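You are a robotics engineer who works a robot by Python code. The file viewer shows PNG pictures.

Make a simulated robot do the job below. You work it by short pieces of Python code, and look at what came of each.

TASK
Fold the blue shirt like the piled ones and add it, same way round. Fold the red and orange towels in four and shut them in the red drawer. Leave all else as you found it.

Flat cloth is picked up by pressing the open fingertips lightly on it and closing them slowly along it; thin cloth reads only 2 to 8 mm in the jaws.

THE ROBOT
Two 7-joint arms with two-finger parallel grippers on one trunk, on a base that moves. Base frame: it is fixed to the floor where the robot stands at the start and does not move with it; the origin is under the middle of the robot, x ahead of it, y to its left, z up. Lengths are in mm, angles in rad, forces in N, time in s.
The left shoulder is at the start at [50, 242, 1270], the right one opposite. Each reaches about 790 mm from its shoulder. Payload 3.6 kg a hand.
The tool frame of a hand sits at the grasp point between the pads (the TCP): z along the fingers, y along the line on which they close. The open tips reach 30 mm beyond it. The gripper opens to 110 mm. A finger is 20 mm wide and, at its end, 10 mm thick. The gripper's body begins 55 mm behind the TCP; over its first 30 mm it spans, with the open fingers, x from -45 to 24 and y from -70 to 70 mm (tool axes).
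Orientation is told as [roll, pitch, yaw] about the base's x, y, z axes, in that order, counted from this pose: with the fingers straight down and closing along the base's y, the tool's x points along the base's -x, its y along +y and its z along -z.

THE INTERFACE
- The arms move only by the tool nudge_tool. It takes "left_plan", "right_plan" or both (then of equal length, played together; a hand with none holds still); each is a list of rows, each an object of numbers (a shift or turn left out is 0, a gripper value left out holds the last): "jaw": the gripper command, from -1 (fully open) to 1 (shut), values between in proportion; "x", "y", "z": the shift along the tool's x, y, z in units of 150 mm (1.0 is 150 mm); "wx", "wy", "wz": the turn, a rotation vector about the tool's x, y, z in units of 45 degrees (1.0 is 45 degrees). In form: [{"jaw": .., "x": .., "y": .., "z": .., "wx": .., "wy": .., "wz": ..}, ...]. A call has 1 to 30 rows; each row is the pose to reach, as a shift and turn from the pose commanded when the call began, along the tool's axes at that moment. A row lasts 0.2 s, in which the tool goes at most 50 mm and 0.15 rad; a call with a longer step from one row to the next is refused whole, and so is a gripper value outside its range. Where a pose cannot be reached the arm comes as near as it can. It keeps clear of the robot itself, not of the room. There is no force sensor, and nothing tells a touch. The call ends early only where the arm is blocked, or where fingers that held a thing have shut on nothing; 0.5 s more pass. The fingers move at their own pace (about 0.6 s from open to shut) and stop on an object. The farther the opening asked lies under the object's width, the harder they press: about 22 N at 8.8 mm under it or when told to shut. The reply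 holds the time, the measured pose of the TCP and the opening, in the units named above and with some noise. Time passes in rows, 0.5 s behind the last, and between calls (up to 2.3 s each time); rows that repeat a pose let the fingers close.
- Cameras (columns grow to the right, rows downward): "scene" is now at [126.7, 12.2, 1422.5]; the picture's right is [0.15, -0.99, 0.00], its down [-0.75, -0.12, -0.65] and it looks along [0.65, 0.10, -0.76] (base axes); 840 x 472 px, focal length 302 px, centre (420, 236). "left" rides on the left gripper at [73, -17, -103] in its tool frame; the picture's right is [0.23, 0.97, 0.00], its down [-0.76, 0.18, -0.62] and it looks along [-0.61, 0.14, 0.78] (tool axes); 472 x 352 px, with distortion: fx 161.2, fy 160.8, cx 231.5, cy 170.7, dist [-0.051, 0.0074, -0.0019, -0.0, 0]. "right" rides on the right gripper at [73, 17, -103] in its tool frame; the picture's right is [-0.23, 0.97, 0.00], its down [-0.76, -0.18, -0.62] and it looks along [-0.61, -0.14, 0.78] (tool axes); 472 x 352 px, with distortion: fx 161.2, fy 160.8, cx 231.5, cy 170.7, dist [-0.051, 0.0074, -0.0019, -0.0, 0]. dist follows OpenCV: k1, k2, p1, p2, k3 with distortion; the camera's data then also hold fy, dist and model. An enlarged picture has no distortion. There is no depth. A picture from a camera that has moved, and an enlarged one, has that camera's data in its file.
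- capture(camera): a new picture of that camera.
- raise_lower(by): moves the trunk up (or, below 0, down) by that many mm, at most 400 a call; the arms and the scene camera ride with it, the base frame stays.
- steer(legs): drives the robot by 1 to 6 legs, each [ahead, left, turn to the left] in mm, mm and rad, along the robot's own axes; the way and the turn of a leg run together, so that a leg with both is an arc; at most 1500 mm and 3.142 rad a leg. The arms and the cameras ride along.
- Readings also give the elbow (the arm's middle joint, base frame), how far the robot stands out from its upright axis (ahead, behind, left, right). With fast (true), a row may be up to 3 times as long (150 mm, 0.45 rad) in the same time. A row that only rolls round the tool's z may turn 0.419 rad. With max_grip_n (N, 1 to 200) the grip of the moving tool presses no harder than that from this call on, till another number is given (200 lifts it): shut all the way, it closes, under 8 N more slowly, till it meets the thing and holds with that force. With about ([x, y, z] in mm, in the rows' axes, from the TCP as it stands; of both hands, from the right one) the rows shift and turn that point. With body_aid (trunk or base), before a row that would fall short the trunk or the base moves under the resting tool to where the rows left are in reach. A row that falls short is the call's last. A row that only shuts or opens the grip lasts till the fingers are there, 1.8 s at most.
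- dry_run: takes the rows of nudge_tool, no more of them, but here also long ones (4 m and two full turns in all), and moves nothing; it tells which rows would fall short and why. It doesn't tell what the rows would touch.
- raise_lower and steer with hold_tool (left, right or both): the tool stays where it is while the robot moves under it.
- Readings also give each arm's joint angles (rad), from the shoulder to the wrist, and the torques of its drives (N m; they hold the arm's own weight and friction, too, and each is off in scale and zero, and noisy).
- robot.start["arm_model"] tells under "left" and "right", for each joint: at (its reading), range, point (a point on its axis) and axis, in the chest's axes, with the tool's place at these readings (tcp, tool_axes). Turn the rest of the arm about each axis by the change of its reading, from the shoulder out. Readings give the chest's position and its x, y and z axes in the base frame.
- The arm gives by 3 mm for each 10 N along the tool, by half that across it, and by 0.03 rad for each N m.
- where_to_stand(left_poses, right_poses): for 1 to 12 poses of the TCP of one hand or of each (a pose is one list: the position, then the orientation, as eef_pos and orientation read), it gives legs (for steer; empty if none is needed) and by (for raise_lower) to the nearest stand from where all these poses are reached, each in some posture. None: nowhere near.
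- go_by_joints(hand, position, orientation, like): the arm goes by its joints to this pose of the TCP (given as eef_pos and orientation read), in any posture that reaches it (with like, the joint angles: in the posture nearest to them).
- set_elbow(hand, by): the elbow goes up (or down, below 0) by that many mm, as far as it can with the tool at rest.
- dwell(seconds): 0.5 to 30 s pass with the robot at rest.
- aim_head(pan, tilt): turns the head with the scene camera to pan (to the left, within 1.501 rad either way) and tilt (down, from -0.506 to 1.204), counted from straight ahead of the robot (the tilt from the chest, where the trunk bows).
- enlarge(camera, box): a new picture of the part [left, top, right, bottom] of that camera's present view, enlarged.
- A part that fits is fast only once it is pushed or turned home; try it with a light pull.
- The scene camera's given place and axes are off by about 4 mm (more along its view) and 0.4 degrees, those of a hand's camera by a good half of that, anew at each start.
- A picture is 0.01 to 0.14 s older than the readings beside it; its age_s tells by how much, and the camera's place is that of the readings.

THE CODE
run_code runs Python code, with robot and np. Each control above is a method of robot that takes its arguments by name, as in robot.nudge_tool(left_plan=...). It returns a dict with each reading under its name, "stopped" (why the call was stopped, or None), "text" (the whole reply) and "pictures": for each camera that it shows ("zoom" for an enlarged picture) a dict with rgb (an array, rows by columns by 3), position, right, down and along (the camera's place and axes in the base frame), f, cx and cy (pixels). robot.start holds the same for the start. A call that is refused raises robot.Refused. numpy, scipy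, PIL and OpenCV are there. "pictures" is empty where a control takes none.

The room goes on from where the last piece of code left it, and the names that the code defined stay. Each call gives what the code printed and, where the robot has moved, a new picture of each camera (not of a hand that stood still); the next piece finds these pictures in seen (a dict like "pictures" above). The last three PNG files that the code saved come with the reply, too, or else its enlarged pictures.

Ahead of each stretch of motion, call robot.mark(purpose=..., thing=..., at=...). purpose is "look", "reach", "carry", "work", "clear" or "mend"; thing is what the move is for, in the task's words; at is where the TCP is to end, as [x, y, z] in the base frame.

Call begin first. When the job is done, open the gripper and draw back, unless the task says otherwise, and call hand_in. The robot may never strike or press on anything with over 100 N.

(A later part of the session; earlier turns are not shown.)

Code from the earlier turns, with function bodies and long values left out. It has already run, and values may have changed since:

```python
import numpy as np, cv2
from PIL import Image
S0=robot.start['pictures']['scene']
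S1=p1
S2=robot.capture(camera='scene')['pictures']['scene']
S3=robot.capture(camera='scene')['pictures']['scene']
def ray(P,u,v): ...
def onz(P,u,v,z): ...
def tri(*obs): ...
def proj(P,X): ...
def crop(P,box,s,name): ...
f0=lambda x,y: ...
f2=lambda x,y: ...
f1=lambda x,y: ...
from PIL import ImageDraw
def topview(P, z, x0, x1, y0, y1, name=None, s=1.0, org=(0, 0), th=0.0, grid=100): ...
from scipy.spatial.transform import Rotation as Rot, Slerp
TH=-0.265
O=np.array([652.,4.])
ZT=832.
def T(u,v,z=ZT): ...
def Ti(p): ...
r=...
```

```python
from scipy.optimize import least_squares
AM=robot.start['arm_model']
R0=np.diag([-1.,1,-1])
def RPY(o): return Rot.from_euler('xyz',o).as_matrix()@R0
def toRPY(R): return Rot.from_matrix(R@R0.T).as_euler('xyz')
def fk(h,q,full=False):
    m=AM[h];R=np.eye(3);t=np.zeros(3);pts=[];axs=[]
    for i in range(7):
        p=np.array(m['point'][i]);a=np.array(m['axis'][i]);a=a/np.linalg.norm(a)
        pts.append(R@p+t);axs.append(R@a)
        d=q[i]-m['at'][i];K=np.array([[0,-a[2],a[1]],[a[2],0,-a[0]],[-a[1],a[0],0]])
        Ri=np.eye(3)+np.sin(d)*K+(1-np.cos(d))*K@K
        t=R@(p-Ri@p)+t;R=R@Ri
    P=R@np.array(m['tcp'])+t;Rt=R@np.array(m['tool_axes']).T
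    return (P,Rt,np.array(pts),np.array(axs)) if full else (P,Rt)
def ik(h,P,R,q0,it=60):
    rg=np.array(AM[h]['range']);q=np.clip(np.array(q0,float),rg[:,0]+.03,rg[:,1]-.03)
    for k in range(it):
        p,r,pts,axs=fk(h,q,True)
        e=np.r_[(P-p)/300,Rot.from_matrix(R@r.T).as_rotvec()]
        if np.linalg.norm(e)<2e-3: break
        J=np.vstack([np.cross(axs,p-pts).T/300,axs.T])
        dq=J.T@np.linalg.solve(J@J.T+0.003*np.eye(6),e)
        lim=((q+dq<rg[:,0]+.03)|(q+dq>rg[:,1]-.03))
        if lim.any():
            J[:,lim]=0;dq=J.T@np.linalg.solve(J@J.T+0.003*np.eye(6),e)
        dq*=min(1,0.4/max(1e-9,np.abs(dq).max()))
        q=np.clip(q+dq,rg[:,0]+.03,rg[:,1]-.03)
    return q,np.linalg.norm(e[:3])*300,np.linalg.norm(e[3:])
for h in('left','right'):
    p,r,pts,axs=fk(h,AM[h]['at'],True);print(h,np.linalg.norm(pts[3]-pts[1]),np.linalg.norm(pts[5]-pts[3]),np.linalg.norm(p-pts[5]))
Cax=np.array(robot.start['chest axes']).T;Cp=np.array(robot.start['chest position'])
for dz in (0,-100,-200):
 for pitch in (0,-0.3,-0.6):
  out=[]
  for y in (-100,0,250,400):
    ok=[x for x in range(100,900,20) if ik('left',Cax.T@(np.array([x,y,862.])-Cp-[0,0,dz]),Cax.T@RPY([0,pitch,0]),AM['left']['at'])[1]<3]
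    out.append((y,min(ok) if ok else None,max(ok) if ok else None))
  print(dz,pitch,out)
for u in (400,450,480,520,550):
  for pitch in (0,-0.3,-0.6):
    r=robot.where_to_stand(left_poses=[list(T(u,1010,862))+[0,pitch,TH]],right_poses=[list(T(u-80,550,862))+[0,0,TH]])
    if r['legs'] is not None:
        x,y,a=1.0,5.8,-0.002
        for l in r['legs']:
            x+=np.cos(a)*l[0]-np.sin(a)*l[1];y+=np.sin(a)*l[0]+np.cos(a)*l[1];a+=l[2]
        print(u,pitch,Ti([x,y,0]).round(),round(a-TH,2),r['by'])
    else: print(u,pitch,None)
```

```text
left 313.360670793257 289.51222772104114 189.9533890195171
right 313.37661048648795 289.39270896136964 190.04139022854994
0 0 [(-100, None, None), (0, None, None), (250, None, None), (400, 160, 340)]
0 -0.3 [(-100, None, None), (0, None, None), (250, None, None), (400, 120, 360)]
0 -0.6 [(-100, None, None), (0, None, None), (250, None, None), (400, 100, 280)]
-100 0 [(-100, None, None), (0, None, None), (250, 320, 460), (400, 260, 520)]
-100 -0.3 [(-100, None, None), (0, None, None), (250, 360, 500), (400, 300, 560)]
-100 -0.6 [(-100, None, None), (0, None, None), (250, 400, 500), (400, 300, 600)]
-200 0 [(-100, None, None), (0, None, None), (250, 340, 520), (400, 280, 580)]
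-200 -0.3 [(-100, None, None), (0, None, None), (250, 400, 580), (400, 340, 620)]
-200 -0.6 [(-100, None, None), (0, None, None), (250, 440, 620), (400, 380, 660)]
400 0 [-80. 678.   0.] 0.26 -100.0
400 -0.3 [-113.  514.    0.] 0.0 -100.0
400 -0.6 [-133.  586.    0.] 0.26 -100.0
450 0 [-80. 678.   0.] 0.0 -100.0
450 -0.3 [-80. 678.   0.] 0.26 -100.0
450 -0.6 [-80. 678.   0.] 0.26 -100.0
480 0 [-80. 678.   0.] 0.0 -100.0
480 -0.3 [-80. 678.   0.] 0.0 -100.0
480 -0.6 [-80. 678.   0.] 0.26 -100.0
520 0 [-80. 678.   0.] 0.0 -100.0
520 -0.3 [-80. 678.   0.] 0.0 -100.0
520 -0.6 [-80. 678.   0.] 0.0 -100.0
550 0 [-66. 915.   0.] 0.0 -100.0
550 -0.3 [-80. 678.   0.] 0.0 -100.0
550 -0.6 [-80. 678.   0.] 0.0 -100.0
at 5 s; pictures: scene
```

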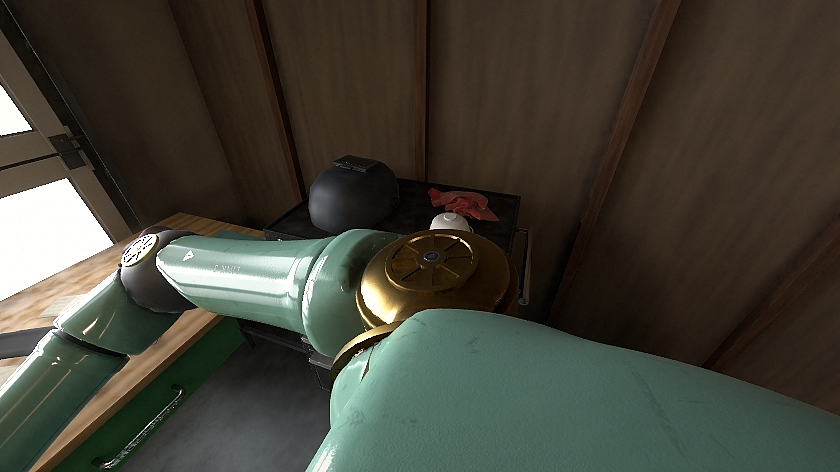

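```python
rng=np.random.default_rng(0)
def margin(h,q):
    rg=np.array(AM[h]['range']);return np.minimum(q-rg[:,0],rg[:,1]-q)
def sols(h,P,R,n=40):
    rg=np.array(AM[h]['range']);out=[]
    for i in range(n):
        q,e,er=ik(h,P,R,rng.uniform(rg[:,0],rg[:,1]),80)
        if e<2 and er<0.01:
            el=fk(h,q,True)[2][3]
            out.append((margin(h,q).min(),q,el))
    out.sort(key=lambda a:-a[0]);return out
def loc(x,y,z,rpy,dz=-80): return Cax.T@(np.array([x,y,z],float)-Cp-[0,0,dz]),Cax.T@RPY(rpy)
for name,(x,y,yaw) in {'Lnear-':(215,260,-1.57),'Lfar-':(610,260,-1.57)}.items():
    print(name)
    for m,q,el in sols('left',*loc(x,y,862,[0,0,yaw]),n=80)[:14]: print('  ',round(m,2),q.round(2),el.round())
for name,(x,y,yaw) in {'Rnear+':(315,-240,1.57),'Rfar+':(540,-240,1.57)}.items():
    print(name)
    for m,q,el in sols('right',*loc(x,y,862,[0,0,yaw]),n=80)[:14]: print('  ',round(m,2),q.round(2),el.round())
```

```text
Lnear-
Lfar-
   0.75 [ 1.46  0.4  -1.7   0.78  2.04 -1.55 -0.73] [315. 338. -37.]
   0.74 [ 1.21  0.35 -0.99  0.78  1.59 -1.88 -0.66] [307. 325. -92.]
   0.74 [ 1.24  0.37 -1.09  0.78  1.65 -1.83 -0.66] [308. 329. -84.]
   0.74 [ 1.21  0.35 -1.    0.78  1.59 -1.87 -0.66] [307. 326. -91.]
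   0.74 [ 1.5   0.39 -1.82  0.78  2.13 -1.49 -0.76] [317. 336. -27.]
   0.72 [ 1.41  0.4  -1.57  0.78 -2.14  1.61  1.48] [314. 338. -47.]
   0.71 [ 1.52  0.39 -1.86  0.78 -1.84  1.47  1.53] [317. 335. -25.]
   0.69 [ 1.14  0.29 -0.74  0.78  1.42 -1.98 -0.67] [ 305.  312. -108.]
   0.67 [ 1.53  0.39 -1.9   0.78  2.18 -1.46 -0.77] [318. 334. -22.]
   0.59 [ 1.56  0.38 -1.98  0.78  2.24 -1.42 -0.79] [319. 332. -15.]
   0.44 [ 1.31  0.39 -1.3   0.78 -2.42  1.73  1.41] [310. 336. -68.]
   0.43 [ 1.04  0.03  0.    0.78  0.77 -2.16 -0.84] [ 302.  252. -134.]
   0.43 [ 1.61  0.35 -2.13  0.78 -1.55  1.35  1.54] [321. 326.  -4.]
   0.42 [ 1.61  0.35 -2.14  0.78 -1.54  1.34  1.54] [321. 326.  -3.]
Rnear+
   0.21 [ 1.17  1.07 -1.57  2.3  -2.54  1.7   2.32] [ 180. -502.  -68.]
   0.21 [ 0.38  0.82 -0.63  2.3   1.8  -2.4   0.31] [ 125. -459. -199.]
   0.21 [ 1.76  0.96 -2.25  2.3   1.56 -1.29  0.2 ] [ 217. -484.   20.]
   0.21 [ 1.69  0.99 -2.16  2.3   1.57 -1.35  0.2 ] [ 212. -489.    7.]
   0.15 [ 0.82  1.03 -1.16  2.3  -2.72  1.93  2.12] [ 160. -496. -116.]
   0.08 [-1.08  2.44  0.49  2.3   1.47 -0.9   0.23] [ 248. -434.   95.]
   0.07 [-1.08  2.43  0.49  2.3  -2.15  0.9   2.89] [ 248. -434.   94.]
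   0.07 [-1.08  2.42  0.5   2.3  -2.15  0.91  2.88] [ 247. -437.   92.]
   0.06 [ 1.96  0.83 -2.5   2.3  -2.21  1.07  2.77] [ 235. -460.   63.]
   0.05 [-1.03  2.52  0.41  2.3   1.44 -0.79  0.25] [ 255. -415.  112.]
   0.04 [-1.02  2.53  0.4   2.3   1.43 -0.78  0.25] [ 256. -413.  114.]
   0.03 [ 0.65  0.98 -0.96  2.3  -2.83  2.07  1.99] [ 149. -489. -143.]
Rfar+
   1.01 [ 1.21  0.61 -1.29  1.32  1.79 -1.82 -0.33] [ 277. -398.  -87.]
   0.93 [ 1.12  0.58 -1.12  1.32  1.74 -1.93 -0.3 ] [ 272. -391. -109.]
   0.88 [ 1.08  0.56 -1.04  1.33  1.71 -1.99 -0.3 ] [ 271. -387. -118.]
   0.82 [ 1.03  0.54 -0.96  1.32  1.69 -2.05 -0.29] [ 269. -381. -129.]
   0.78 [ 1.01  0.52 -0.91  1.32  1.67 -2.08 -0.28] [ 267. -377. -135.]
   0.71 [ 0.97  0.49 -0.82  1.32  1.64 -2.15 -0.28] [ 265. -370. -146.]
   0.69 [ 0.95  0.48 -0.79  1.32  1.63 -2.18 -0.28] [ 264. -366. -150.]
   0.6 [ 0.9   0.43 -0.68  1.32  1.58 -2.26 -0.27] [ 262. -355. -163.]
   0.55 [ 1.33  0.63 -1.49  1.32 -2.31  1.68  1.77] [ 282. -402.  -62.]
   0.44 [ 1.26  0.62 -1.37  1.32 -2.42  1.76  1.71] [ 279. -400.  -77.]
   0.44 [ 0.82  0.31 -0.46  1.32  1.48 -2.43 -0.28] [ 257. -325. -186.]
   0.41 [ 1.71  0.55 -2.15  1.32  2.12 -1.23 -0.52] [ 298. -383.   23.]
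   0.38 [ 1.73  0.54 -2.19  1.32  2.14 -1.21 -0.53] [ 299. -381.   28.]
   0.3 [ 1.17  0.6  -1.21  1.32 -2.56  1.87  1.64] [ 275. -395.  -97.]
at 5 s; pictures: none, as the robot has not moved
```

```python
from scipy.interpolate import CubicSpline, PchipInterpolator
ST={}
CMD={};JAW={'left':-1.,'right':-1.}
def upd(r,reset=False):
    for k,v in r.items():
        if k not in('pictures','text'): ST[k]=v
    for h in('left','right'):
        if h+'_eef_pos' in r:
            P=np.array(r[h+'_eef_pos'],float);R=RPY(r[h+'_orientation'])
            if reset or h not in CMD: CMD[h]=(P,R)
    return r
upd(robot.start,True)
def Rz(a): return Rot.from_euler('z',a).as_matrix()
def RT(yaw=0,pitch=0,roll=0): return Rz(TH)@Rot.from_euler('y',pitch).as_matrix()@Rot.from_euler('x',roll).as_matrix()@Rz(yaw)@R0
def status():
    x,y,a=ST['robot x, y, heading'];print('t',ST['t'],'robot uv',Ti([x,y,0])[:2].round(),'hd',round(a-TH,3),'chest z',ST['chest position'][2],'stopped',ST.get('stopped'))
    for h in('left','right'):
        P=np.array(ST[h+'_eef_pos']);print(' ',h,'uvz',Ti(P).round(1),'err',(Ti(P)-Ti(CMD[h][0])).round(1),'w',ST[h+'_gripper_width'],'q',np.round(ST[h+'_joint angles'],2),'tq',ST[h+'_joint torques'][:4])
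def w2j(w): return float(np.clip(1-w/55.,-1,1))
def torows(h,seq):
    P0,R_0=CMD[h];rows=[]
    for P,R,w in seq:
        d=R_0.T@(P-P0)/150;rv=Rot.from_matrix(R_0.T@R).as_rotvec()/(np.pi/4)
        row=dict(x=float(d[0]),y=float(d[1]),z=float(d[2]),wx=float(rv[0]),wy=float(rv[1]),wz=float(rv[2]))
        if w is not None: row['jaw']=w2j(w)
        rows.append(row)
    return rows
def play(L=None,R=None,**kw):
    seqs={h:list(s) for h,s in(('left',L),('right',R)) if s}
    n=max(len(s) for s in seqs.values())
    for s in seqs.values(): s+= [s[-1]]*(n-len(s))
    k=int(np.ceil(n/30));b=np.linspace(0,n,k+1).round().astype(int)
    for i,j in zip(b[:-1],b[1:]):
        r=robot.nudge_tool(**{h+'_plan':torows(h,s[i:j]) for h,s in seqs.items()},**kw)
        upd(r)
        for h,s in seqs.items(): CMD[h]=(s[j-1][0],s[j-1][1])
        bad=r['stopped'] or any(np.linalg.norm(np.array(r[h+'_eef_pos'])-CMD[h][0])>15 for h in seqs)
        if bad:
            print('STOP',r['stopped']);print(r['text']);status();upd(r,True);raise RuntimeError('stopped')
    return r
def dry(L=None,R=None):
    seqs={h:list(s) for h,s in(('left',L),('right',R)) if s}
    n=max(len(s) for s in seqs.values())
    for s in seqs.values(): s+= [s[-1]]*(n-len(s))
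    idx=np.unique(np.linspace(0,n-1,min(n,30)).round().astype(int))
    r=robot.dry_run(**{h+'_plan':torows(h,[s[i] for i in idx]) for h,s in seqs.items()})
    print('dry:',r['text']);return r
def path(start,wps,n=None,step=40,rstep=0.125,ease=True):
    """start=(P,R); wps=[(P,R,w)], smooth path through them; returns rows"""
    Ps=np.array([start[0]]+[w[0] for w in wps]);Rs=Rot.from_matrix([start[1]]+[w[1] for w in wps])
    d=np.maximum(np.linalg.norm(np.diff(Ps,axis=0),axis=1)/step,(Rs[:-1].inv()*Rs[1:]).magnitude()/rstep)+1e-3
    s=np.r_[0,np.cumsum(d)]
    Q=np.array([Ti(p) for p in Ps]);f=PchipInterpolator(s,Q);sl=Slerp(s,Rs)
    m=n or max(2,int(np.ceil(s[-1]+(1.5 if ease else 0))))
    while True:
        v=np.ones(m)
        if ease and m>=4: v[0]=.55;v[-1]=.35;v[-2]=.75
        t=np.clip(np.cumsum(v)/v.sum()*s[-1],0,s[-1])
        P=np.array([T(*q) for q in f(t)]);R=sl(t)
        dp=np.linalg.norm(np.diff(np.vstack([Ps[:1],P]),axis=0),axis=1).max()
        RR=Rot.concatenate([Rs[0:1],R]);dr=(RR[:-1].inv()*RR[1:]).magnitude().max()
        if dp<49 and dr<0.147: break
        m+=1
    out=[]
    for k in range(m):
        i=min(len(wps)-1,max(0,np.searchsorted(s,t[k]-1e-9)-1))
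        out.append((P[k],R[k].as_matrix(),wps[i][2]))
    return out
def path2(wl,wr,sl=None,sr=None,**kw):
    sl=sl or CMD['left'];sr=sr or CMD['right']
    n=max(len(path(sl,wl,**kw)),len(path(sr,wr,**kw)));kw.pop('n',None)
    return path(sl,wl,n=n,**kw),path(sr,wr,n=n,**kw)
def W(u,v,z,yaw=0,pitch=0,roll=0,w=None): return (T(u,v,z),RT(yaw,pitch,roll),w)
def mark(p,thing,u,v,z): robot.mark(purpose=p,thing=thing,at=[float(round(x)) for x in T(u,v,z)])
def cap(c='scene'): return robot.capture(camera=c)['pictures'][c]
def zoom(box,c='scene'): return robot.enlarge(camera=c,box=[int(b) for b in box])['pictures']['zoom']
def drive(*stands,**kw):
    x,y,a=ST['robot x, y, heading'];legs=[]
    for (u,v,hd) in stands:
        p=T(u,v);d=p[:2]-[x,y];da=(hd+TH-a+np.pi)%(2*np.pi)-np.pi
        # arc: chord is turned by half the turn
        am=a+da/2;k=1 if abs(da)<1e-3 else (da/2)/np.sin(da/2)
        legs.append([float(k*(np.cos(am)*d[0]+np.sin(am)*d[1])),float(k*(-np.sin(am)*d[0]+np.cos(am)*d[1])),float(da)])
        x,y,a=p[0],p[1],a+da
    print('legs',np.round(legs,2).tolist())
    r=robot.steer(legs=legs,**kw);upd(r,True);status();return r
for h,y,yaw in(('left',400,-1.57),('right',-380,1.57)):
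    for m,q,el in sols(h,*loc(330,y,990,[0,0,yaw],0),n=60)[:6]: print(h,round(m,2),q.round(2),el.round())
```

```text
left 0.35 [ 0.03  1.11  0.01  2.16  1.96 -2.23 -0.24] [  53.  521. -137.]
left 0.35 [ 0.11  1.36 -0.22  2.16  1.88 -1.86 -0.35] [ 56. 545. -69.]
left 0.35 [ 0.11  1.36 -0.22  2.16  1.88 -1.86 -0.35] [ 56. 545. -69.]
left 0.35 [ 1.35  1.51 -1.58  2.16 -2.23  1.58  1.78] [ 66. 551. -11.]
left 0.35 [-0.5   1.91  0.07  2.16  1.83 -1.14 -0.54] [ 96. 535.  80.]
left 0.35 [ 0.27  1.44 -0.43  2.16 -2.35  1.74  1.68] [ 59. 549. -45.]
right 0.32 [ 0.92  1.46 -1.13  2.2  -2.3   1.66  1.81] [  75. -549.  -26.]
right 0.32 [ 1.85  1.46 -2.11  2.2  -2.2   1.52  1.89] [  81. -549.    2.]
right 0.32 [ 1.97  1.45 -2.24  2.2  -2.19  1.5   1.9 ] [  82. -549.    7.]
right 0.32 [-0.55  2.2  -0.02  2.2  -1.74  0.81  2.17] [ 140. -495.  141.]
right 0.32 [ 0.09  1.03 -0.03  2.2   2.   -2.38 -0.11] [  64. -509. -158.]
right 0.32 [ 0.21  1.3  -0.31  2.2   1.89 -1.94 -0.26] [  66. -541.  -82.]
at 5 s; pictures: none, as the robot has not moved
```

```python
like={}
for h,y,yaw in(('left',330,-1.57),('right',-320,1.57)):
    q,e,er=ik(h,*loc(430,y,1000,[0,0,yaw],0),[0.9,0.9,-1.0,1.9,1.75,-1.8,-0.2]);like[h]=q;print(h,q.round(2),e,er,fk(h,q,True)[2][3].round())
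robot.mark(purpose='reach',thing='blue shirt',at=[430,330,1000])
r=robot.go_by_joints(hand='left',position=[430,330,1000],orientation=[0,0,-1.57],like=[float(x) for x in like['left']]);upd(r,True);status()
robot.mark(purpose='reach',thing='blue shirt',at=[430,-320,1000])
r=robot.go_by_joints(hand='right',position=[430,-320,1000],orientation=[0,0,1.57],like=[float(x) for x in like['right']]);upd(r,True);status()
r=robot.aim_head(pan=0.0,tilt=0.8);upd(r);print(r['text'])
```

```text
left [ 1.01  1.06 -1.02  1.89  1.95 -2.01 -0.17] 0.21307213353610524 0.00039122901183297285 [174. 502. -79.]
right [ 1.02  1.04 -1.03  1.9   1.95 -2.02 -0.13] 0.1470760176767863 0.00017984630063955058 [ 179. -499.  -80.]
t 9.2 robot uv [-629. -169.] hd 0.263 chest z 1270.6 stopped None
  left uvz [-299.5  256.9  999.8] err [0. 0. 0.] w 110.0 q [ 1.03  1.07 -1.04  1.89  1.95 -2.   -0.17] tq [10.18, 6.35, 6.43, 2.2]
  right uvz [-155.9 -146.   907.4] err [0. 0. 0.] w 110.0 q [ 1.51  0.38 -1.92  1.54 -2.1   1.38 -2.32] tq [19.28, 0.56, 4.71, -0.24]
t 14.4 robot uv [-629. -169.] hd 0.263 chest z 1271.2 stopped None
  left uvz [-299.   256.3  999.6] err [0. 0. 0.] w 110.0 q [ 1.03  1.07 -1.04  1.89  1.95 -2.   -0.17] tq [10.71, 6.25, 6.24, 2.32]
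  right uvz [-129.  -370.8  999.6] err [0. 0. 0.] w 110.0 q [ 1.04  1.05 -1.05  1.9   1.95 -2.01 -0.14] tq [14.52, 4.79, 4.72, 1.04]
t: 16.4
left_eef_pos: [430.5, 329.7, 999.6]
left_orientation: [-0.002, 0.002, -1.567]
left_gripper_width: 110.0
left_joint angles: [1.03, 1.066, -1.04, 1.892, 1.951, -2.0, -0.166]
left_joint torques: [10.13, 5.81, 6.4, 1.99, -0.24, -0.28, -0.01]
left_elbow: [198.9, 502.9, 1181.0]
right_eef_pos: [430.4, -320.0, 999.4]
right_orientation: [-0.002, 0.001, 1.569]
right_gripper_width: 110.0
right_joint angles: [1.038, 1.049, -1.052, 1.904, 1.948, -2.007, -0.134]
right_joint torques: [14.02, 5.31, 4.68, 1.09, 0.29, 0.18, -0.05]
right_elbow: [202.9, -499.0, 1178.9]
trunk travel left (down, up): [-385.0, 378.0]
robot x, y, heading: [1.0, 5.8, -0.002]
stands out: [500.0, 280.0, 580.0, 580.0]
chest position: [30.1, 0.0, 1271.2]
chest axes: [[0.9966, 0.0, -0.0827], [0.0, 1.0, 0.0], [0.0827, 0.0, 0.9966]]
head pan, tilt: [0.0, 0.801]
at 16 s; pictures: scene, right, left
```

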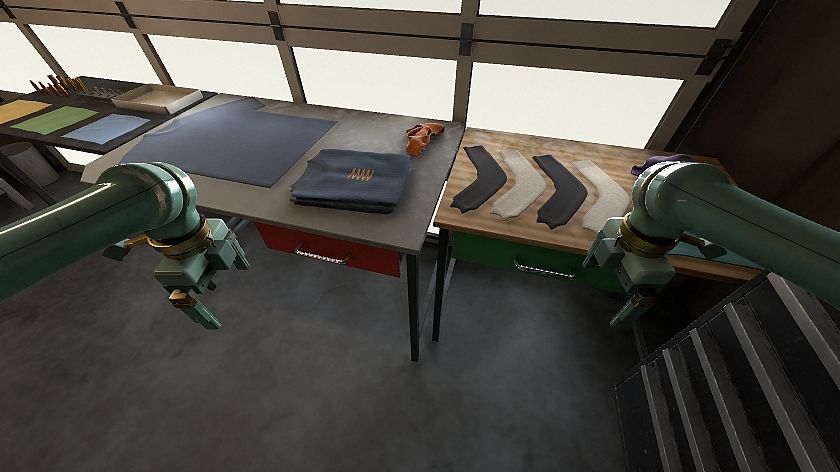

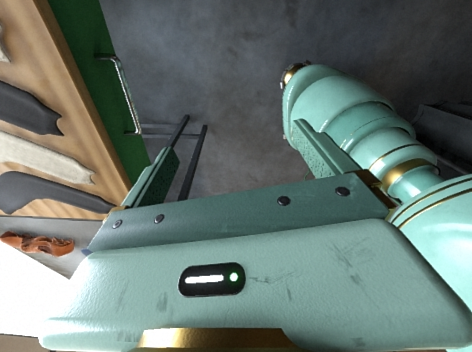

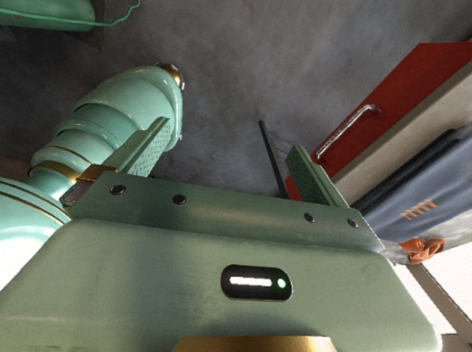

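```python
S4=seen['scene']
mark('reach','blue shirt',70,660,1000)
r=drive((-370,330,0))
S5=cap()
print(r['text'])
```

```text
legs [[322.84, 461.86, -0.26]]
t 20.7 robot uv [-378.  324.] hd 0.009 chest z 1271.3 stopped None
  left uvz [  51.2  656.2 1000. ] err [0. 0. 0.] w 110.0 q [ 1.03  1.07 -1.04  1.89  1.95 -2.   -0.17] tq [10.31, 6.17, 6.32, 2.1]
  right uvz [ 55.    6.6 999.8] err [0. 0. 0.] w 110.0 q [ 1.04  1.05 -1.05  1.9   1.95 -2.01 -0.13] tq [13.11, 5.58, 4.73, 1.08]
t: 20.7
left_eef_pos: [873.3, 623.9, 1000.0]
left_orientation: [-0.002, 0.002, -1.826]
left_gripper_width: 110.0
left_joint angles: [1.03, 1.066, -1.04, 1.892, 1.951, -2.0, -0.166]
left_joint torques: [10.31, 6.17, 6.32, 2.1, -0.28, -0.2, -0.09]
left_elbow: [694.0, 849.9, 1180.9]
right_eef_pos: [706.8, -4.0, 999.8]
right_orientation: [-0.002, 0.002, 1.309]
right_gripper_width: 110.0
right_joint angles: [1.038, 1.047, -1.052, 1.904, 1.948, -2.007, -0.134]
right_joint torques: [13.11, 5.58, 4.73, 1.08, 0.17, 0.3, -0.09]
right_elbow: [441.9, -119.1, 1179.1]
trunk travel left (down, up): [-385.0, 378.0]
robot x, y, heading: [371.8, 415.7, -0.256]
stands out: [500.0, 320.0, 580.0, 580.0]
chest position: [401.7, 407.6, 1271.3]
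chest axes: [[0.9635, -0.2549, -0.082], [0.2558, 0.9667, 0.0001], [0.0793, -0.0211, 0.9966]]
head pan, tilt: [0.0, 0.801]
at 21 s; pictures: scene, right, left
```

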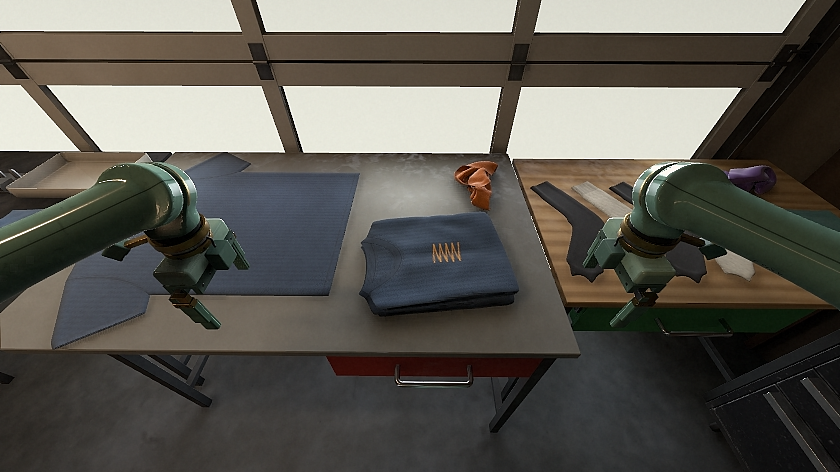

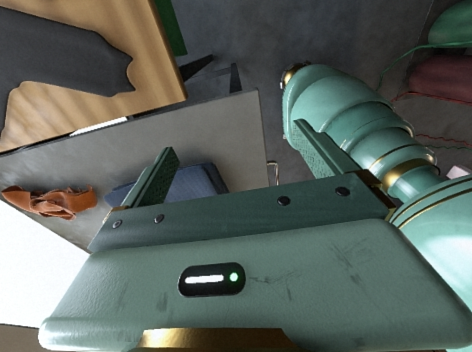

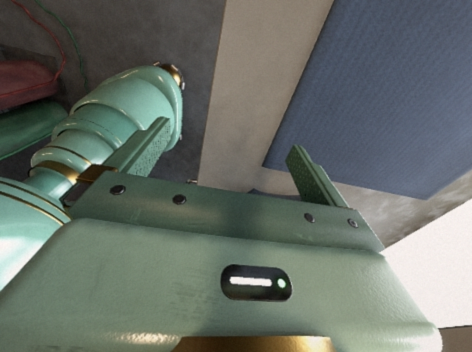

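```python
Z5p=zoom([335,200,555,324]);Z5d=zoom([310,300,600,462]);Z5o=zoom([420,140,560,219]);HL5=seen['left'];HR5=seen['right']
```

```text
at 21 s; pictures: 054_zoom.png, 055_zoom.png, 056_zoom.png
```

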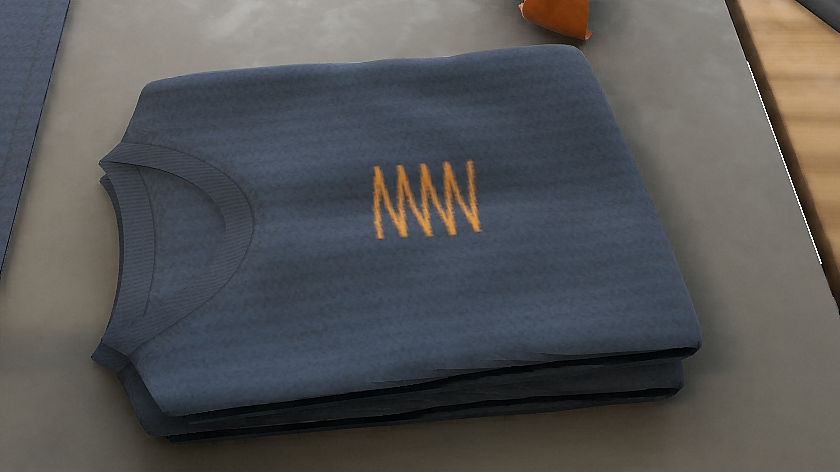

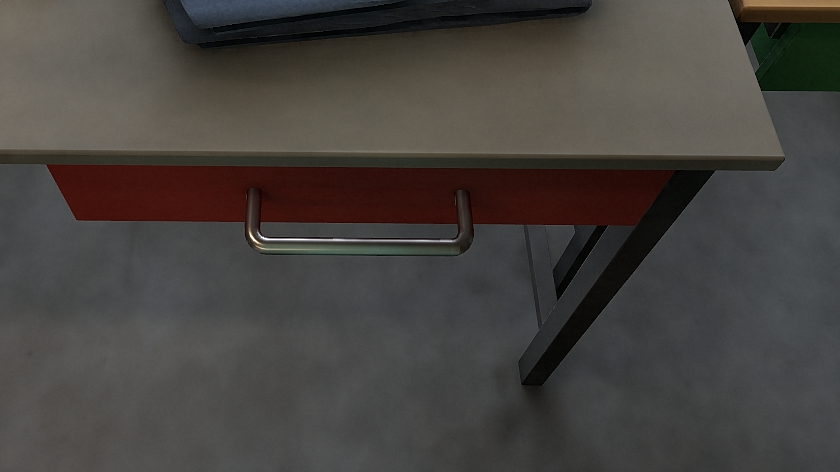

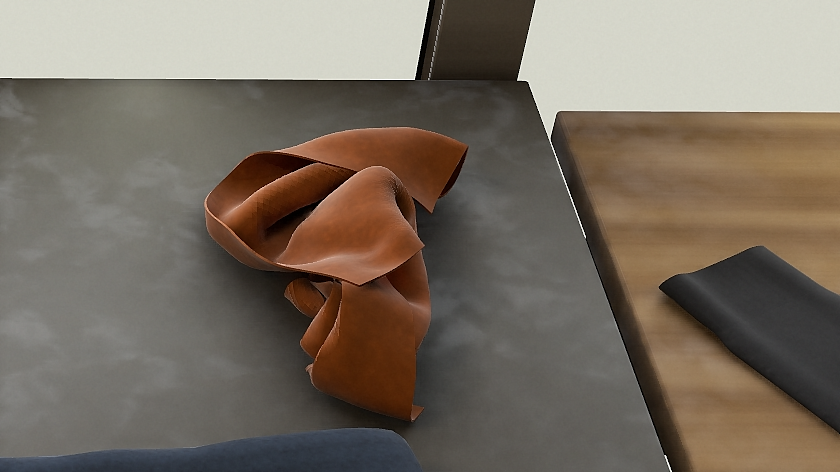

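```python
def zc(P,box):
    s=840/(box[2]-box[0]);Z=dict(P);Z['f']=P['f']*s;Z['cx']=(P['cx']-box[0])*s;Z['cy']=(P['cy']-box[1])*s;return Z
Z0p=zc(S0,[310,90,510,202]);Z0s=zc(S0,[160,40,400,175]);Z0d=zc(S0,[270,160,490,284]);Z0o=zc(S0,[430,90,520,140])
def tt(*o):
    x,e=tri(*o);return Ti(x).round(1),e
print('table corner',tt((Z0d,703,281),(Z5d,784,156)))
print('logo a',tt((Z0p,340,270),(Z5p,378,238)),'logo b',tt((Z0p,455,246),(Z5p,471,162)))
print('collar far',tt((Z0p,185,184),(Z5p,99,164)),'near',tt((Z0p,108,282),(Z5p,91,357)))
print('hem near',tt((Z0s,552,407),(S5,329,295)),'far',tt((Z0s,795,195),(S5,360,174)), tt((S5,329,295),(HL5,262,167)))
print('handle L root',tt((Z0d,273,203),(Z5d,254,193)),'R root',tt((Z0d,441,262),(Z5d,462,196)))
print('handle L corner',tt((Z0d,254,233),(Z5d,255,243)),'R',tt((Z0d,421,292),(Z5d,463,245)))
print('drawer bl',tt((Z0d,151,208),(Z5d,77,220)))
topview(Z5p,882,50,450,50,550,'t0.png',s=2,org=O,th=TH,grid=50)
topview(S5,833,-50,800,400,1300,'t1.png',s=1,org=O,th=TH,grid=50)
```

```text
table corner (array([  9. ,   2.4, 824. ]), [0.7, 0.7])
logo a (array([212.6, 294. , 861.5]), [0.2, 0.2]) logo b (array([281.8, 229.3, 858.2]), [0.1, 0.1])
collar far (array([288.5, 482.8, 847.3]), [0.0, 0.0]) near (array([140. , 464.2, 844.7]), [5.0, 5.0])
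hem near (array([141.8, 537.4, 829.5]), [0.8, 0.8]) far (array([631.5, 535.9, 829.4]), [2.0, 2.0]) (array([146.3, 539.5, 824.1]), [1.4, 1.4])
handle L root (array([ 12.5, 375.7, 744.6]), [0.1, 0.1]) R root (array([ 11. , 216.8, 744.6]), [0.0, 0.0])
handle L corner (array([-22. , 372.7, 742. ]), [1.1, 1.1]) R (array([-21.7, 218.4, 740.6]), [1.5, 1.5])
drawer bl (array([ 16.3, 526.3, 674. ]), [0.2, 0.2])
at 21 s; pictures: t0.png, t1.png
```

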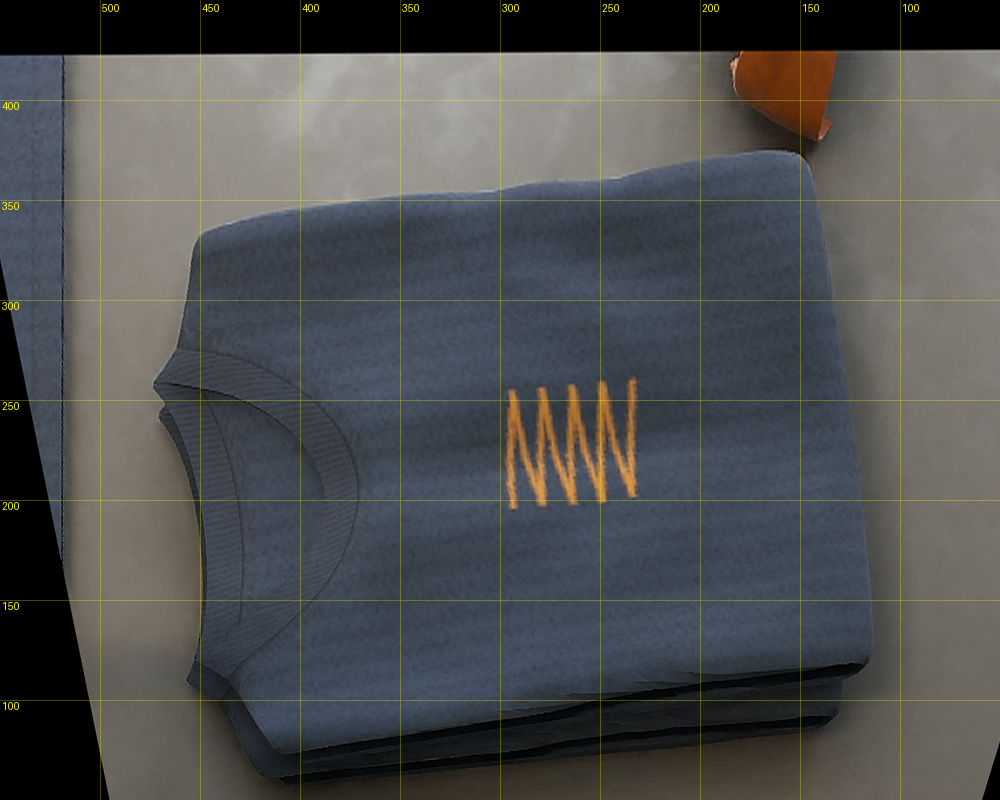

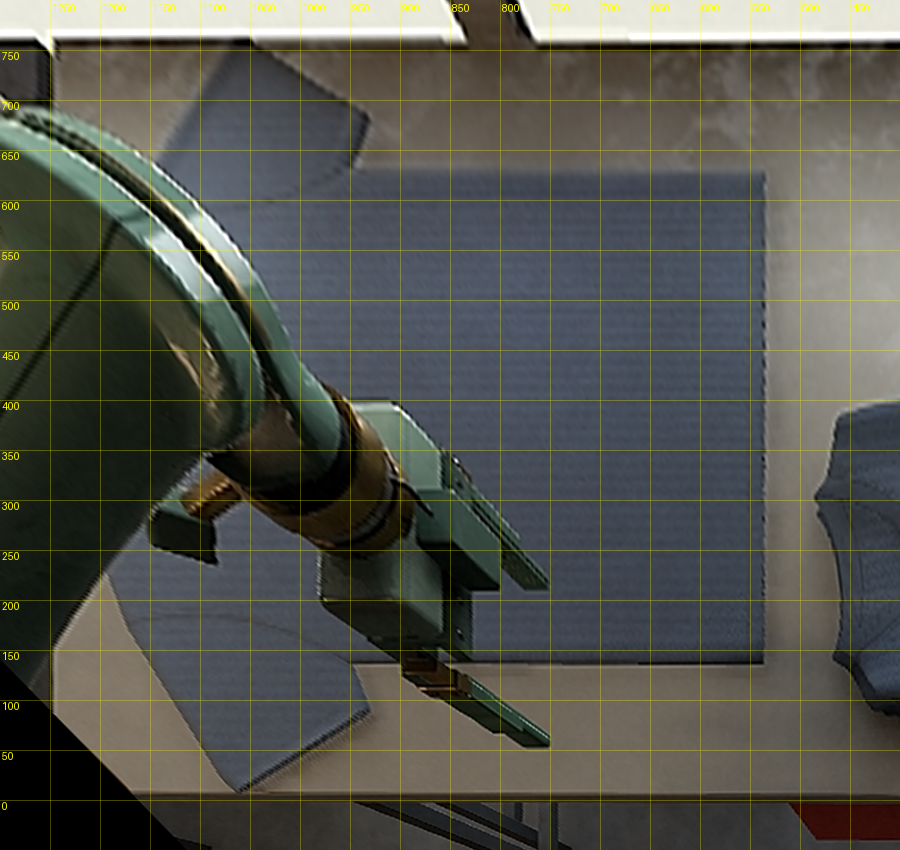

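```python
ZT=824.
for n,p,z in(('far-left',(147,83),852),('far-right',(577,45),853),('near-right',(700,346),855),('near-left',(172,416),852),('collar far',(99,164),847),('collar near',(91,357),847)):
    print(n,Ti(onz(Z5p,*p,z)).round())
mark('reach','blue shirt',50,1040,1000)
r=drive((-385,715,0))
r=robot.aim_head(pan=0.1,tilt=0.9);upd(r)
```

```text
far-left [365. 458. 852.]
far-right [407. 139. 853.]
near-right [138. 106. 855.]
near-left [ 91. 413. 852.]
collar far [289. 483. 847.]
collar near [133. 465. 847.]
legs [[-4.99, 391.09, -0.01]]
t 23.8 robot uv [-380.  718.] hd 0.0 chest z 1271.4 stopped None
  left uvz [  47.4 1049.4  999.2] err [0. 0. 0.] w 110.0 q [ 1.03  1.07 -1.04  1.89  1.95 -2.   -0.17] tq [10.74, 5.65, 6.52, 2.14]
  right uvz [ 47.7 399.9 999.6] err [0. 0. 0.] w 110.0 q [ 1.04  1.05 -1.05  1.9   1.95 -2.01 -0.13] tq [13.61, 5.28, 4.61, 1.04]
at 25 s; pictures: scene, right, left
```

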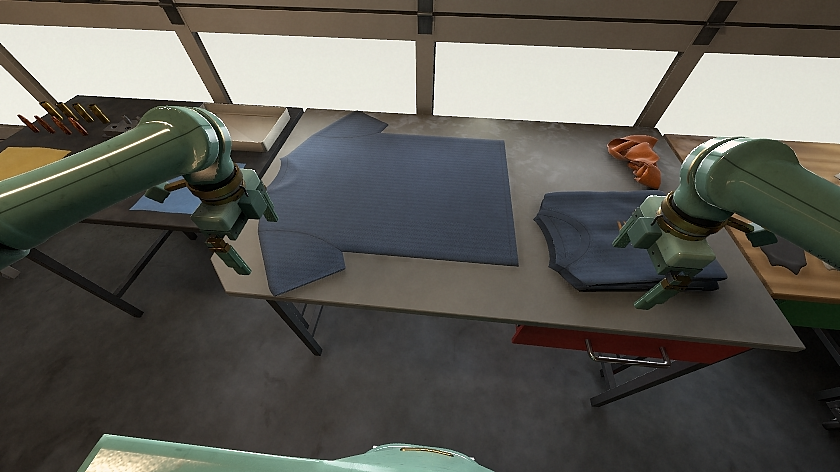

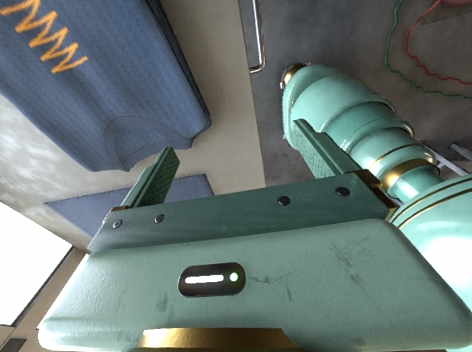

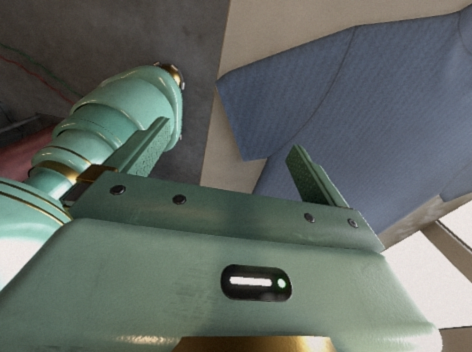

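```python
S6=seen['scene'];HL6=seen['left'];HR6=seen['right']
Z6=zoom([200,100,560,302])
topview(Z6,828,-50,800,450,1300,'t0.png',s=1.2,org=O,th=TH,grid=50)
topview(HL6,828,-50,400,850,1300,'t1.png',s=1.5,org=O,th=TH,grid=50)
print(tt((S6,273,295),(HL6,217,82),(S5,53,349)))
print(tt((S6,345,269),(HL6,243,160),(S5,146,314)))
print(tt((S6,518,266),(HR6,204,175),(S5,329,295)))
```

```text
(array([  15.1, 1073.5,  825. ]), [1.0, 3.4, 2.8])
(array([ 96.7, 938. , 821.5]), [1.0, 1.5, 2.3])
(array([143.7, 538.9, 825.7]), [0.4, 0.5, 0.2])
at 25 s; pictures: t0.png, t1.png
```

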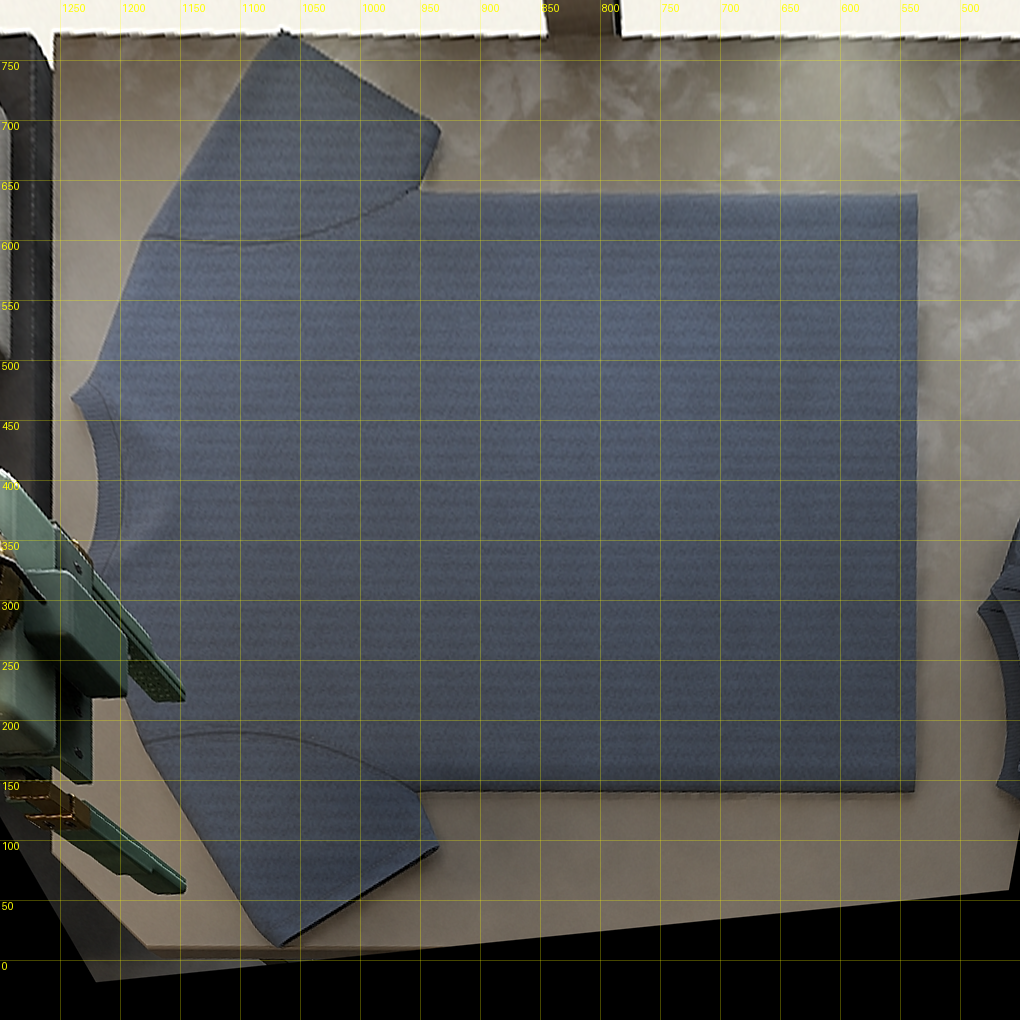

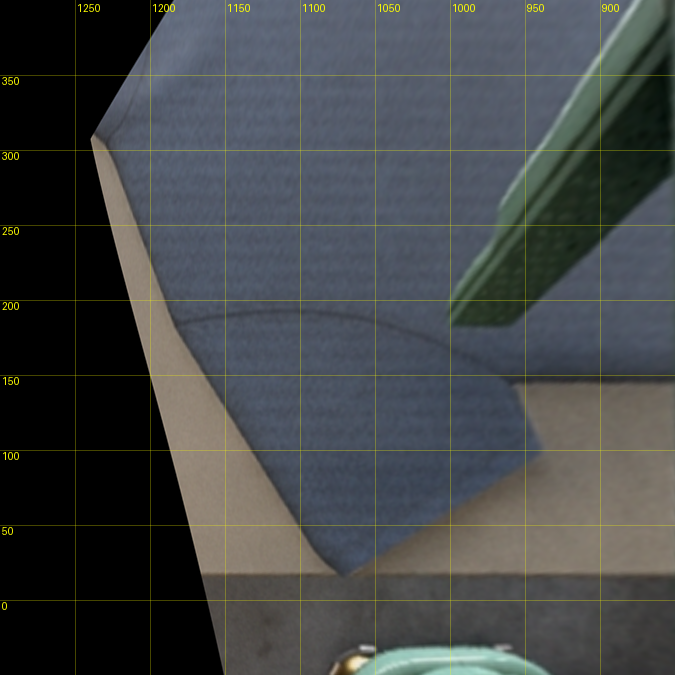

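```python
YL,YR=-np.pi/2,np.pi/2
L,R=path2([W(62,1062,880,YL,w=50)],[W(130,510,950,YR,w=46),W(176,560,880,YR,w=46)])
dry(L,R)
L2,R2=path2([W(-150,1062,880,YL),W(30,1062,1020,YL),W(205,1062,870,YL,-0.25)],[W(-36,560,880,YR),W(40,560,915,YR),W(100,560,870,YR)],sl=L[-1][:2],sr=R[-1][:2])
dry(L+L2,R+R2)
mark('reach','blue shirt',62,1062,856)
play(L,R);status()
```

```text
dry: every row is in reach
dry: every row is in reach
t 27.0 robot uv [-380.  718.] hd 0.0 chest z 1271.5 stopped None
  left uvz [  61.6 1061.5  880.8] err [-0.4 -0.5  0.8] w 49.5 q [ 0.81  0.94 -1.03  1.63  1.62 -1.71 -0.45] tq [10.68, 7.62, 6.07, 3.25]
  right uvz [175.7 560.2 880.7] err [-0.3  0.2  0.7] w 45.5 q [ 1.08  0.3  -1.14  1.02  1.54 -1.78 -0.38] tq [19.74, 0.79, 2.95, 2.9]
at 27 s; pictures: scene, right, left
```

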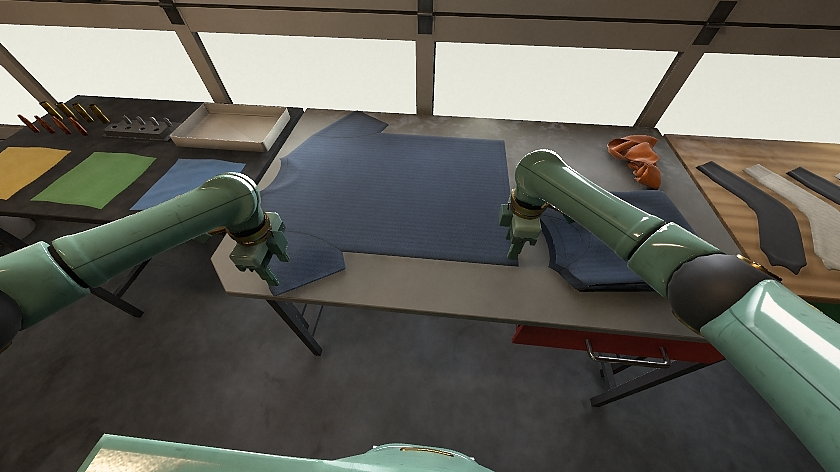

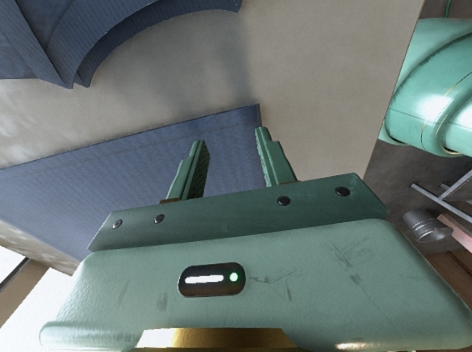

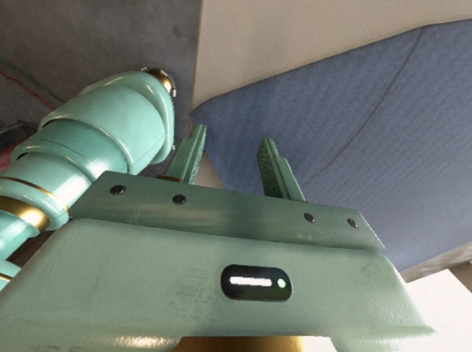

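```python
HL7=seen['left'];HR7=seen['right']
print('R hem corner',tt((HR7,259,103),(HR6,204,175)), 'with S6',tt((HR7,259,103),(S6,518,266)))
print('L tip',tt((HL7,191,112),(HL6,217,82)))
print('L shoulder',tt((HL7,422,26),(HL6,356,27)))
def fingers(h,P,z=None,w=None):
    p,R=np.array(ST[h+'_eef_pos']),RPY(ST[h+'_orientation']);w=ST[h+'_gripper_width'] if w is None else w
    out=[]
    for s in(-1,1):
        out.append(np.array([p+R@np.array([x,s*(w/2+y),30]) for x,y in((-10,0),(10,0),(10,10),(-10,10))]))
    return out
def tvh(h,P,z,name,r=110,s=4):
    c=Ti(ST[h+'_eef_pos']);x0,x1,y0,y1=c[0]-r,c[0]+r,c[1]-r,c[1]+r
    im=topview(P,z,x0,x1,y0,y1,None,s=s,org=O,th=TH,grid=20);d=ImageDraw.Draw(im)
    for F in fingers(h,P):
        q=[((y1-Ti(p)[1])*s,(x1-Ti(p)[0])*s) for p in F];d.line(q+q[:1],fill=(255,0,0),width=2)
    im.save(name);return im
tvh('left',HL7,826,'t0.png',s=3);tvh('right',HR7,826,'t1.png',s=3)
print([proj(HL7,F).round() for F in fingers('left',HL7)])
```

```text
R hem corner (array([143.3, 536.1, 828.7]), [0.7, 0.7]) with S6 (array([143.8, 537.6, 824.1]), [0.8, 0.8])
L tip (array([  17.2, 1072. ,  821.7]), [0.9, 0.9])
L shoulder (array([ 189.5, 1185.5,  817.5]), [0.4, 0.4])
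[array([[204., 148.],
       [207., 129.],
       [196., 127.],
       [194., 146.]]), array([[254., 158.],
       [261., 141.],
       [271., 143.],
       [263., 160.]])]
at 27 s; pictures: t0.png, t1.png
```

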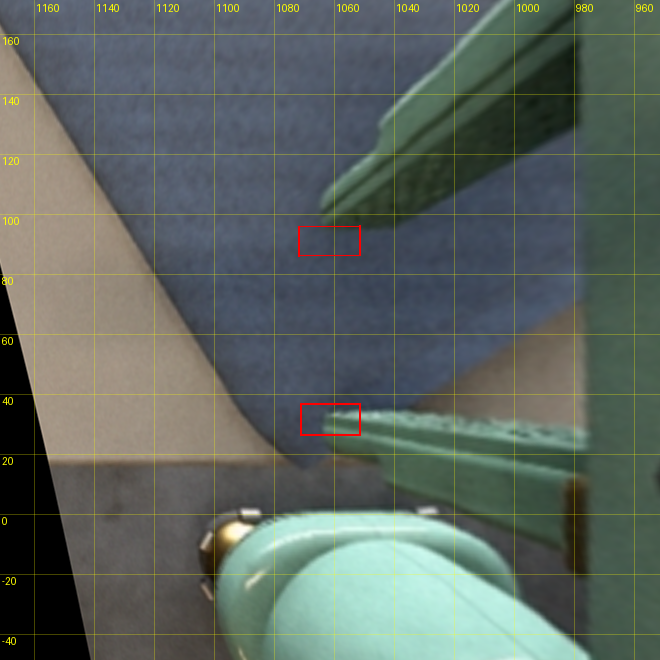

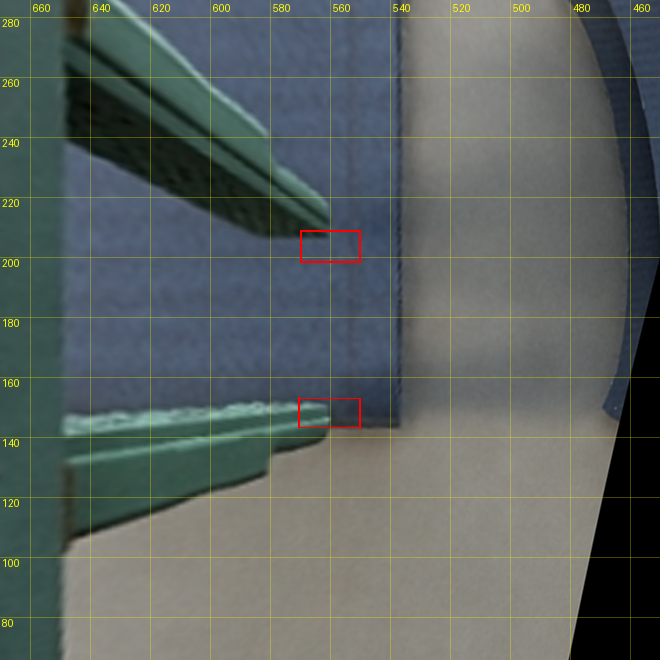

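```python
def shift(h,du=0,dv=0,dz=0,w=None,base=None):
    P,R=base or CMD[h];q=Ti(P)+[du,dv,dz];return (T(*q),R,w)
L,R=path2([W(62,1064,856,YL)],[W(176,558,857,YR)],n=3)
play(L,R);status()
play([shift('left',dz=-3)],[shift('right',dz=-3)]);status()
```

```text
t 28.4 robot uv [-380.  718.] hd 0.0 chest z 1271.5 stopped None
  left uvz [  61.7 1063.6  856.2] err [-0.3 -0.4  0.2] w 49.5 q [ 0.78  0.91 -1.04  1.57  1.56 -1.65 -0.5 ] tq [10.91, 7.71, 5.75, 3.19]
  right uvz [175.4 558.3 857.2] err [-0.6  0.3  0.2] w 45.5 q [ 1.05  0.27 -1.14  0.95  1.48 -1.71 -0.45] tq [20.44, 0.88, 3.2, 3.24]
t 28.9 robot uv [-380.  718.] hd 0.0 chest z 1271.5 stopped None
  left uvz [  62.1 1063.6  854.3] err [ 0.1 -0.4  1.3] w 49.5 q [ 0.78  0.91 -1.04  1.57  1.56 -1.64 -0.51] tq [10.28, 7.28, 5.4, 3.11]
  right uvz [176.1 558.6 855.1] err [0.1 0.6 1.1] w 45.5 q [ 1.05  0.27 -1.14  0.94  1.48 -1.7  -0.46] tq [18.92, 0.12, 2.89, 2.27]
at 29 s; pictures: scene, right, left
```

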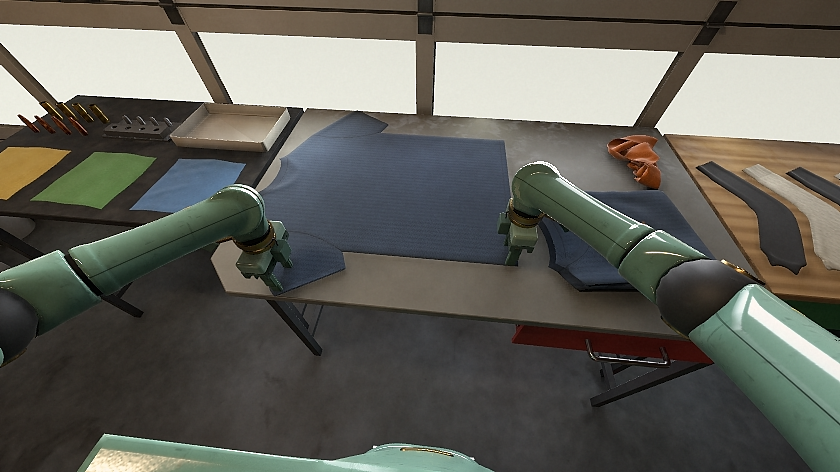

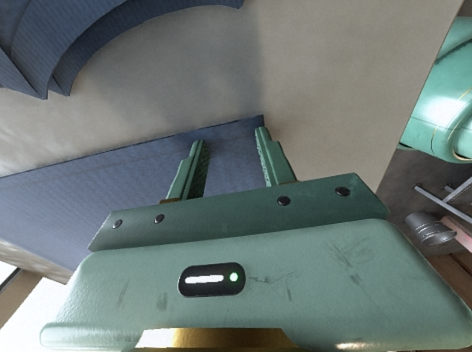

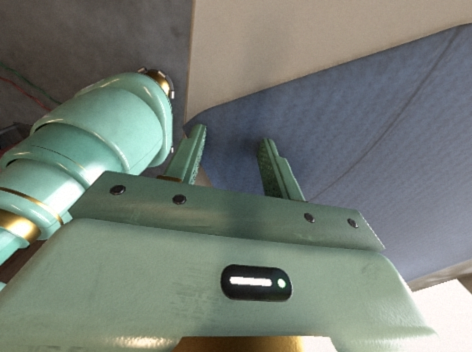

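```python
mark('work','blue shirt',62,1064,853)
L=[shift('left',dz=-1.5,w=w) for w in np.r_[50,np.linspace(44,0,8),0]]
R=[shift('right',dz=-1.5,w=w) for w in np.r_[46,np.linspace(40,0,8),0]]
play(L,R);status()
a=zoom([150,70,330,204],'left');b=zoom([150,70,330,204],'right')
```

```text
t 37.5 robot uv [-380.  718.] hd 0.0 chest z 1271.5 stopped None
  left uvz [  61.5 1064.2  854.1] err [-0.5  0.2  2.6] w 3.1 q [ 0.77  0.91 -1.03  1.57  1.56 -1.63 -0.52] tq [9.06, 7.03, 4.69, 2.47]
  right uvz [176.6 558.8 855.1] err [0.6 0.8 2.6] w 7.5 q [ 1.05  0.27 -1.14  0.94  1.48 -1.69 -0.47] tq [16.84, 0.94, 2.19, 1.67]
at 38 s; pictures: scene, right, left, 069_zoom.png, 070_zoom.png
```

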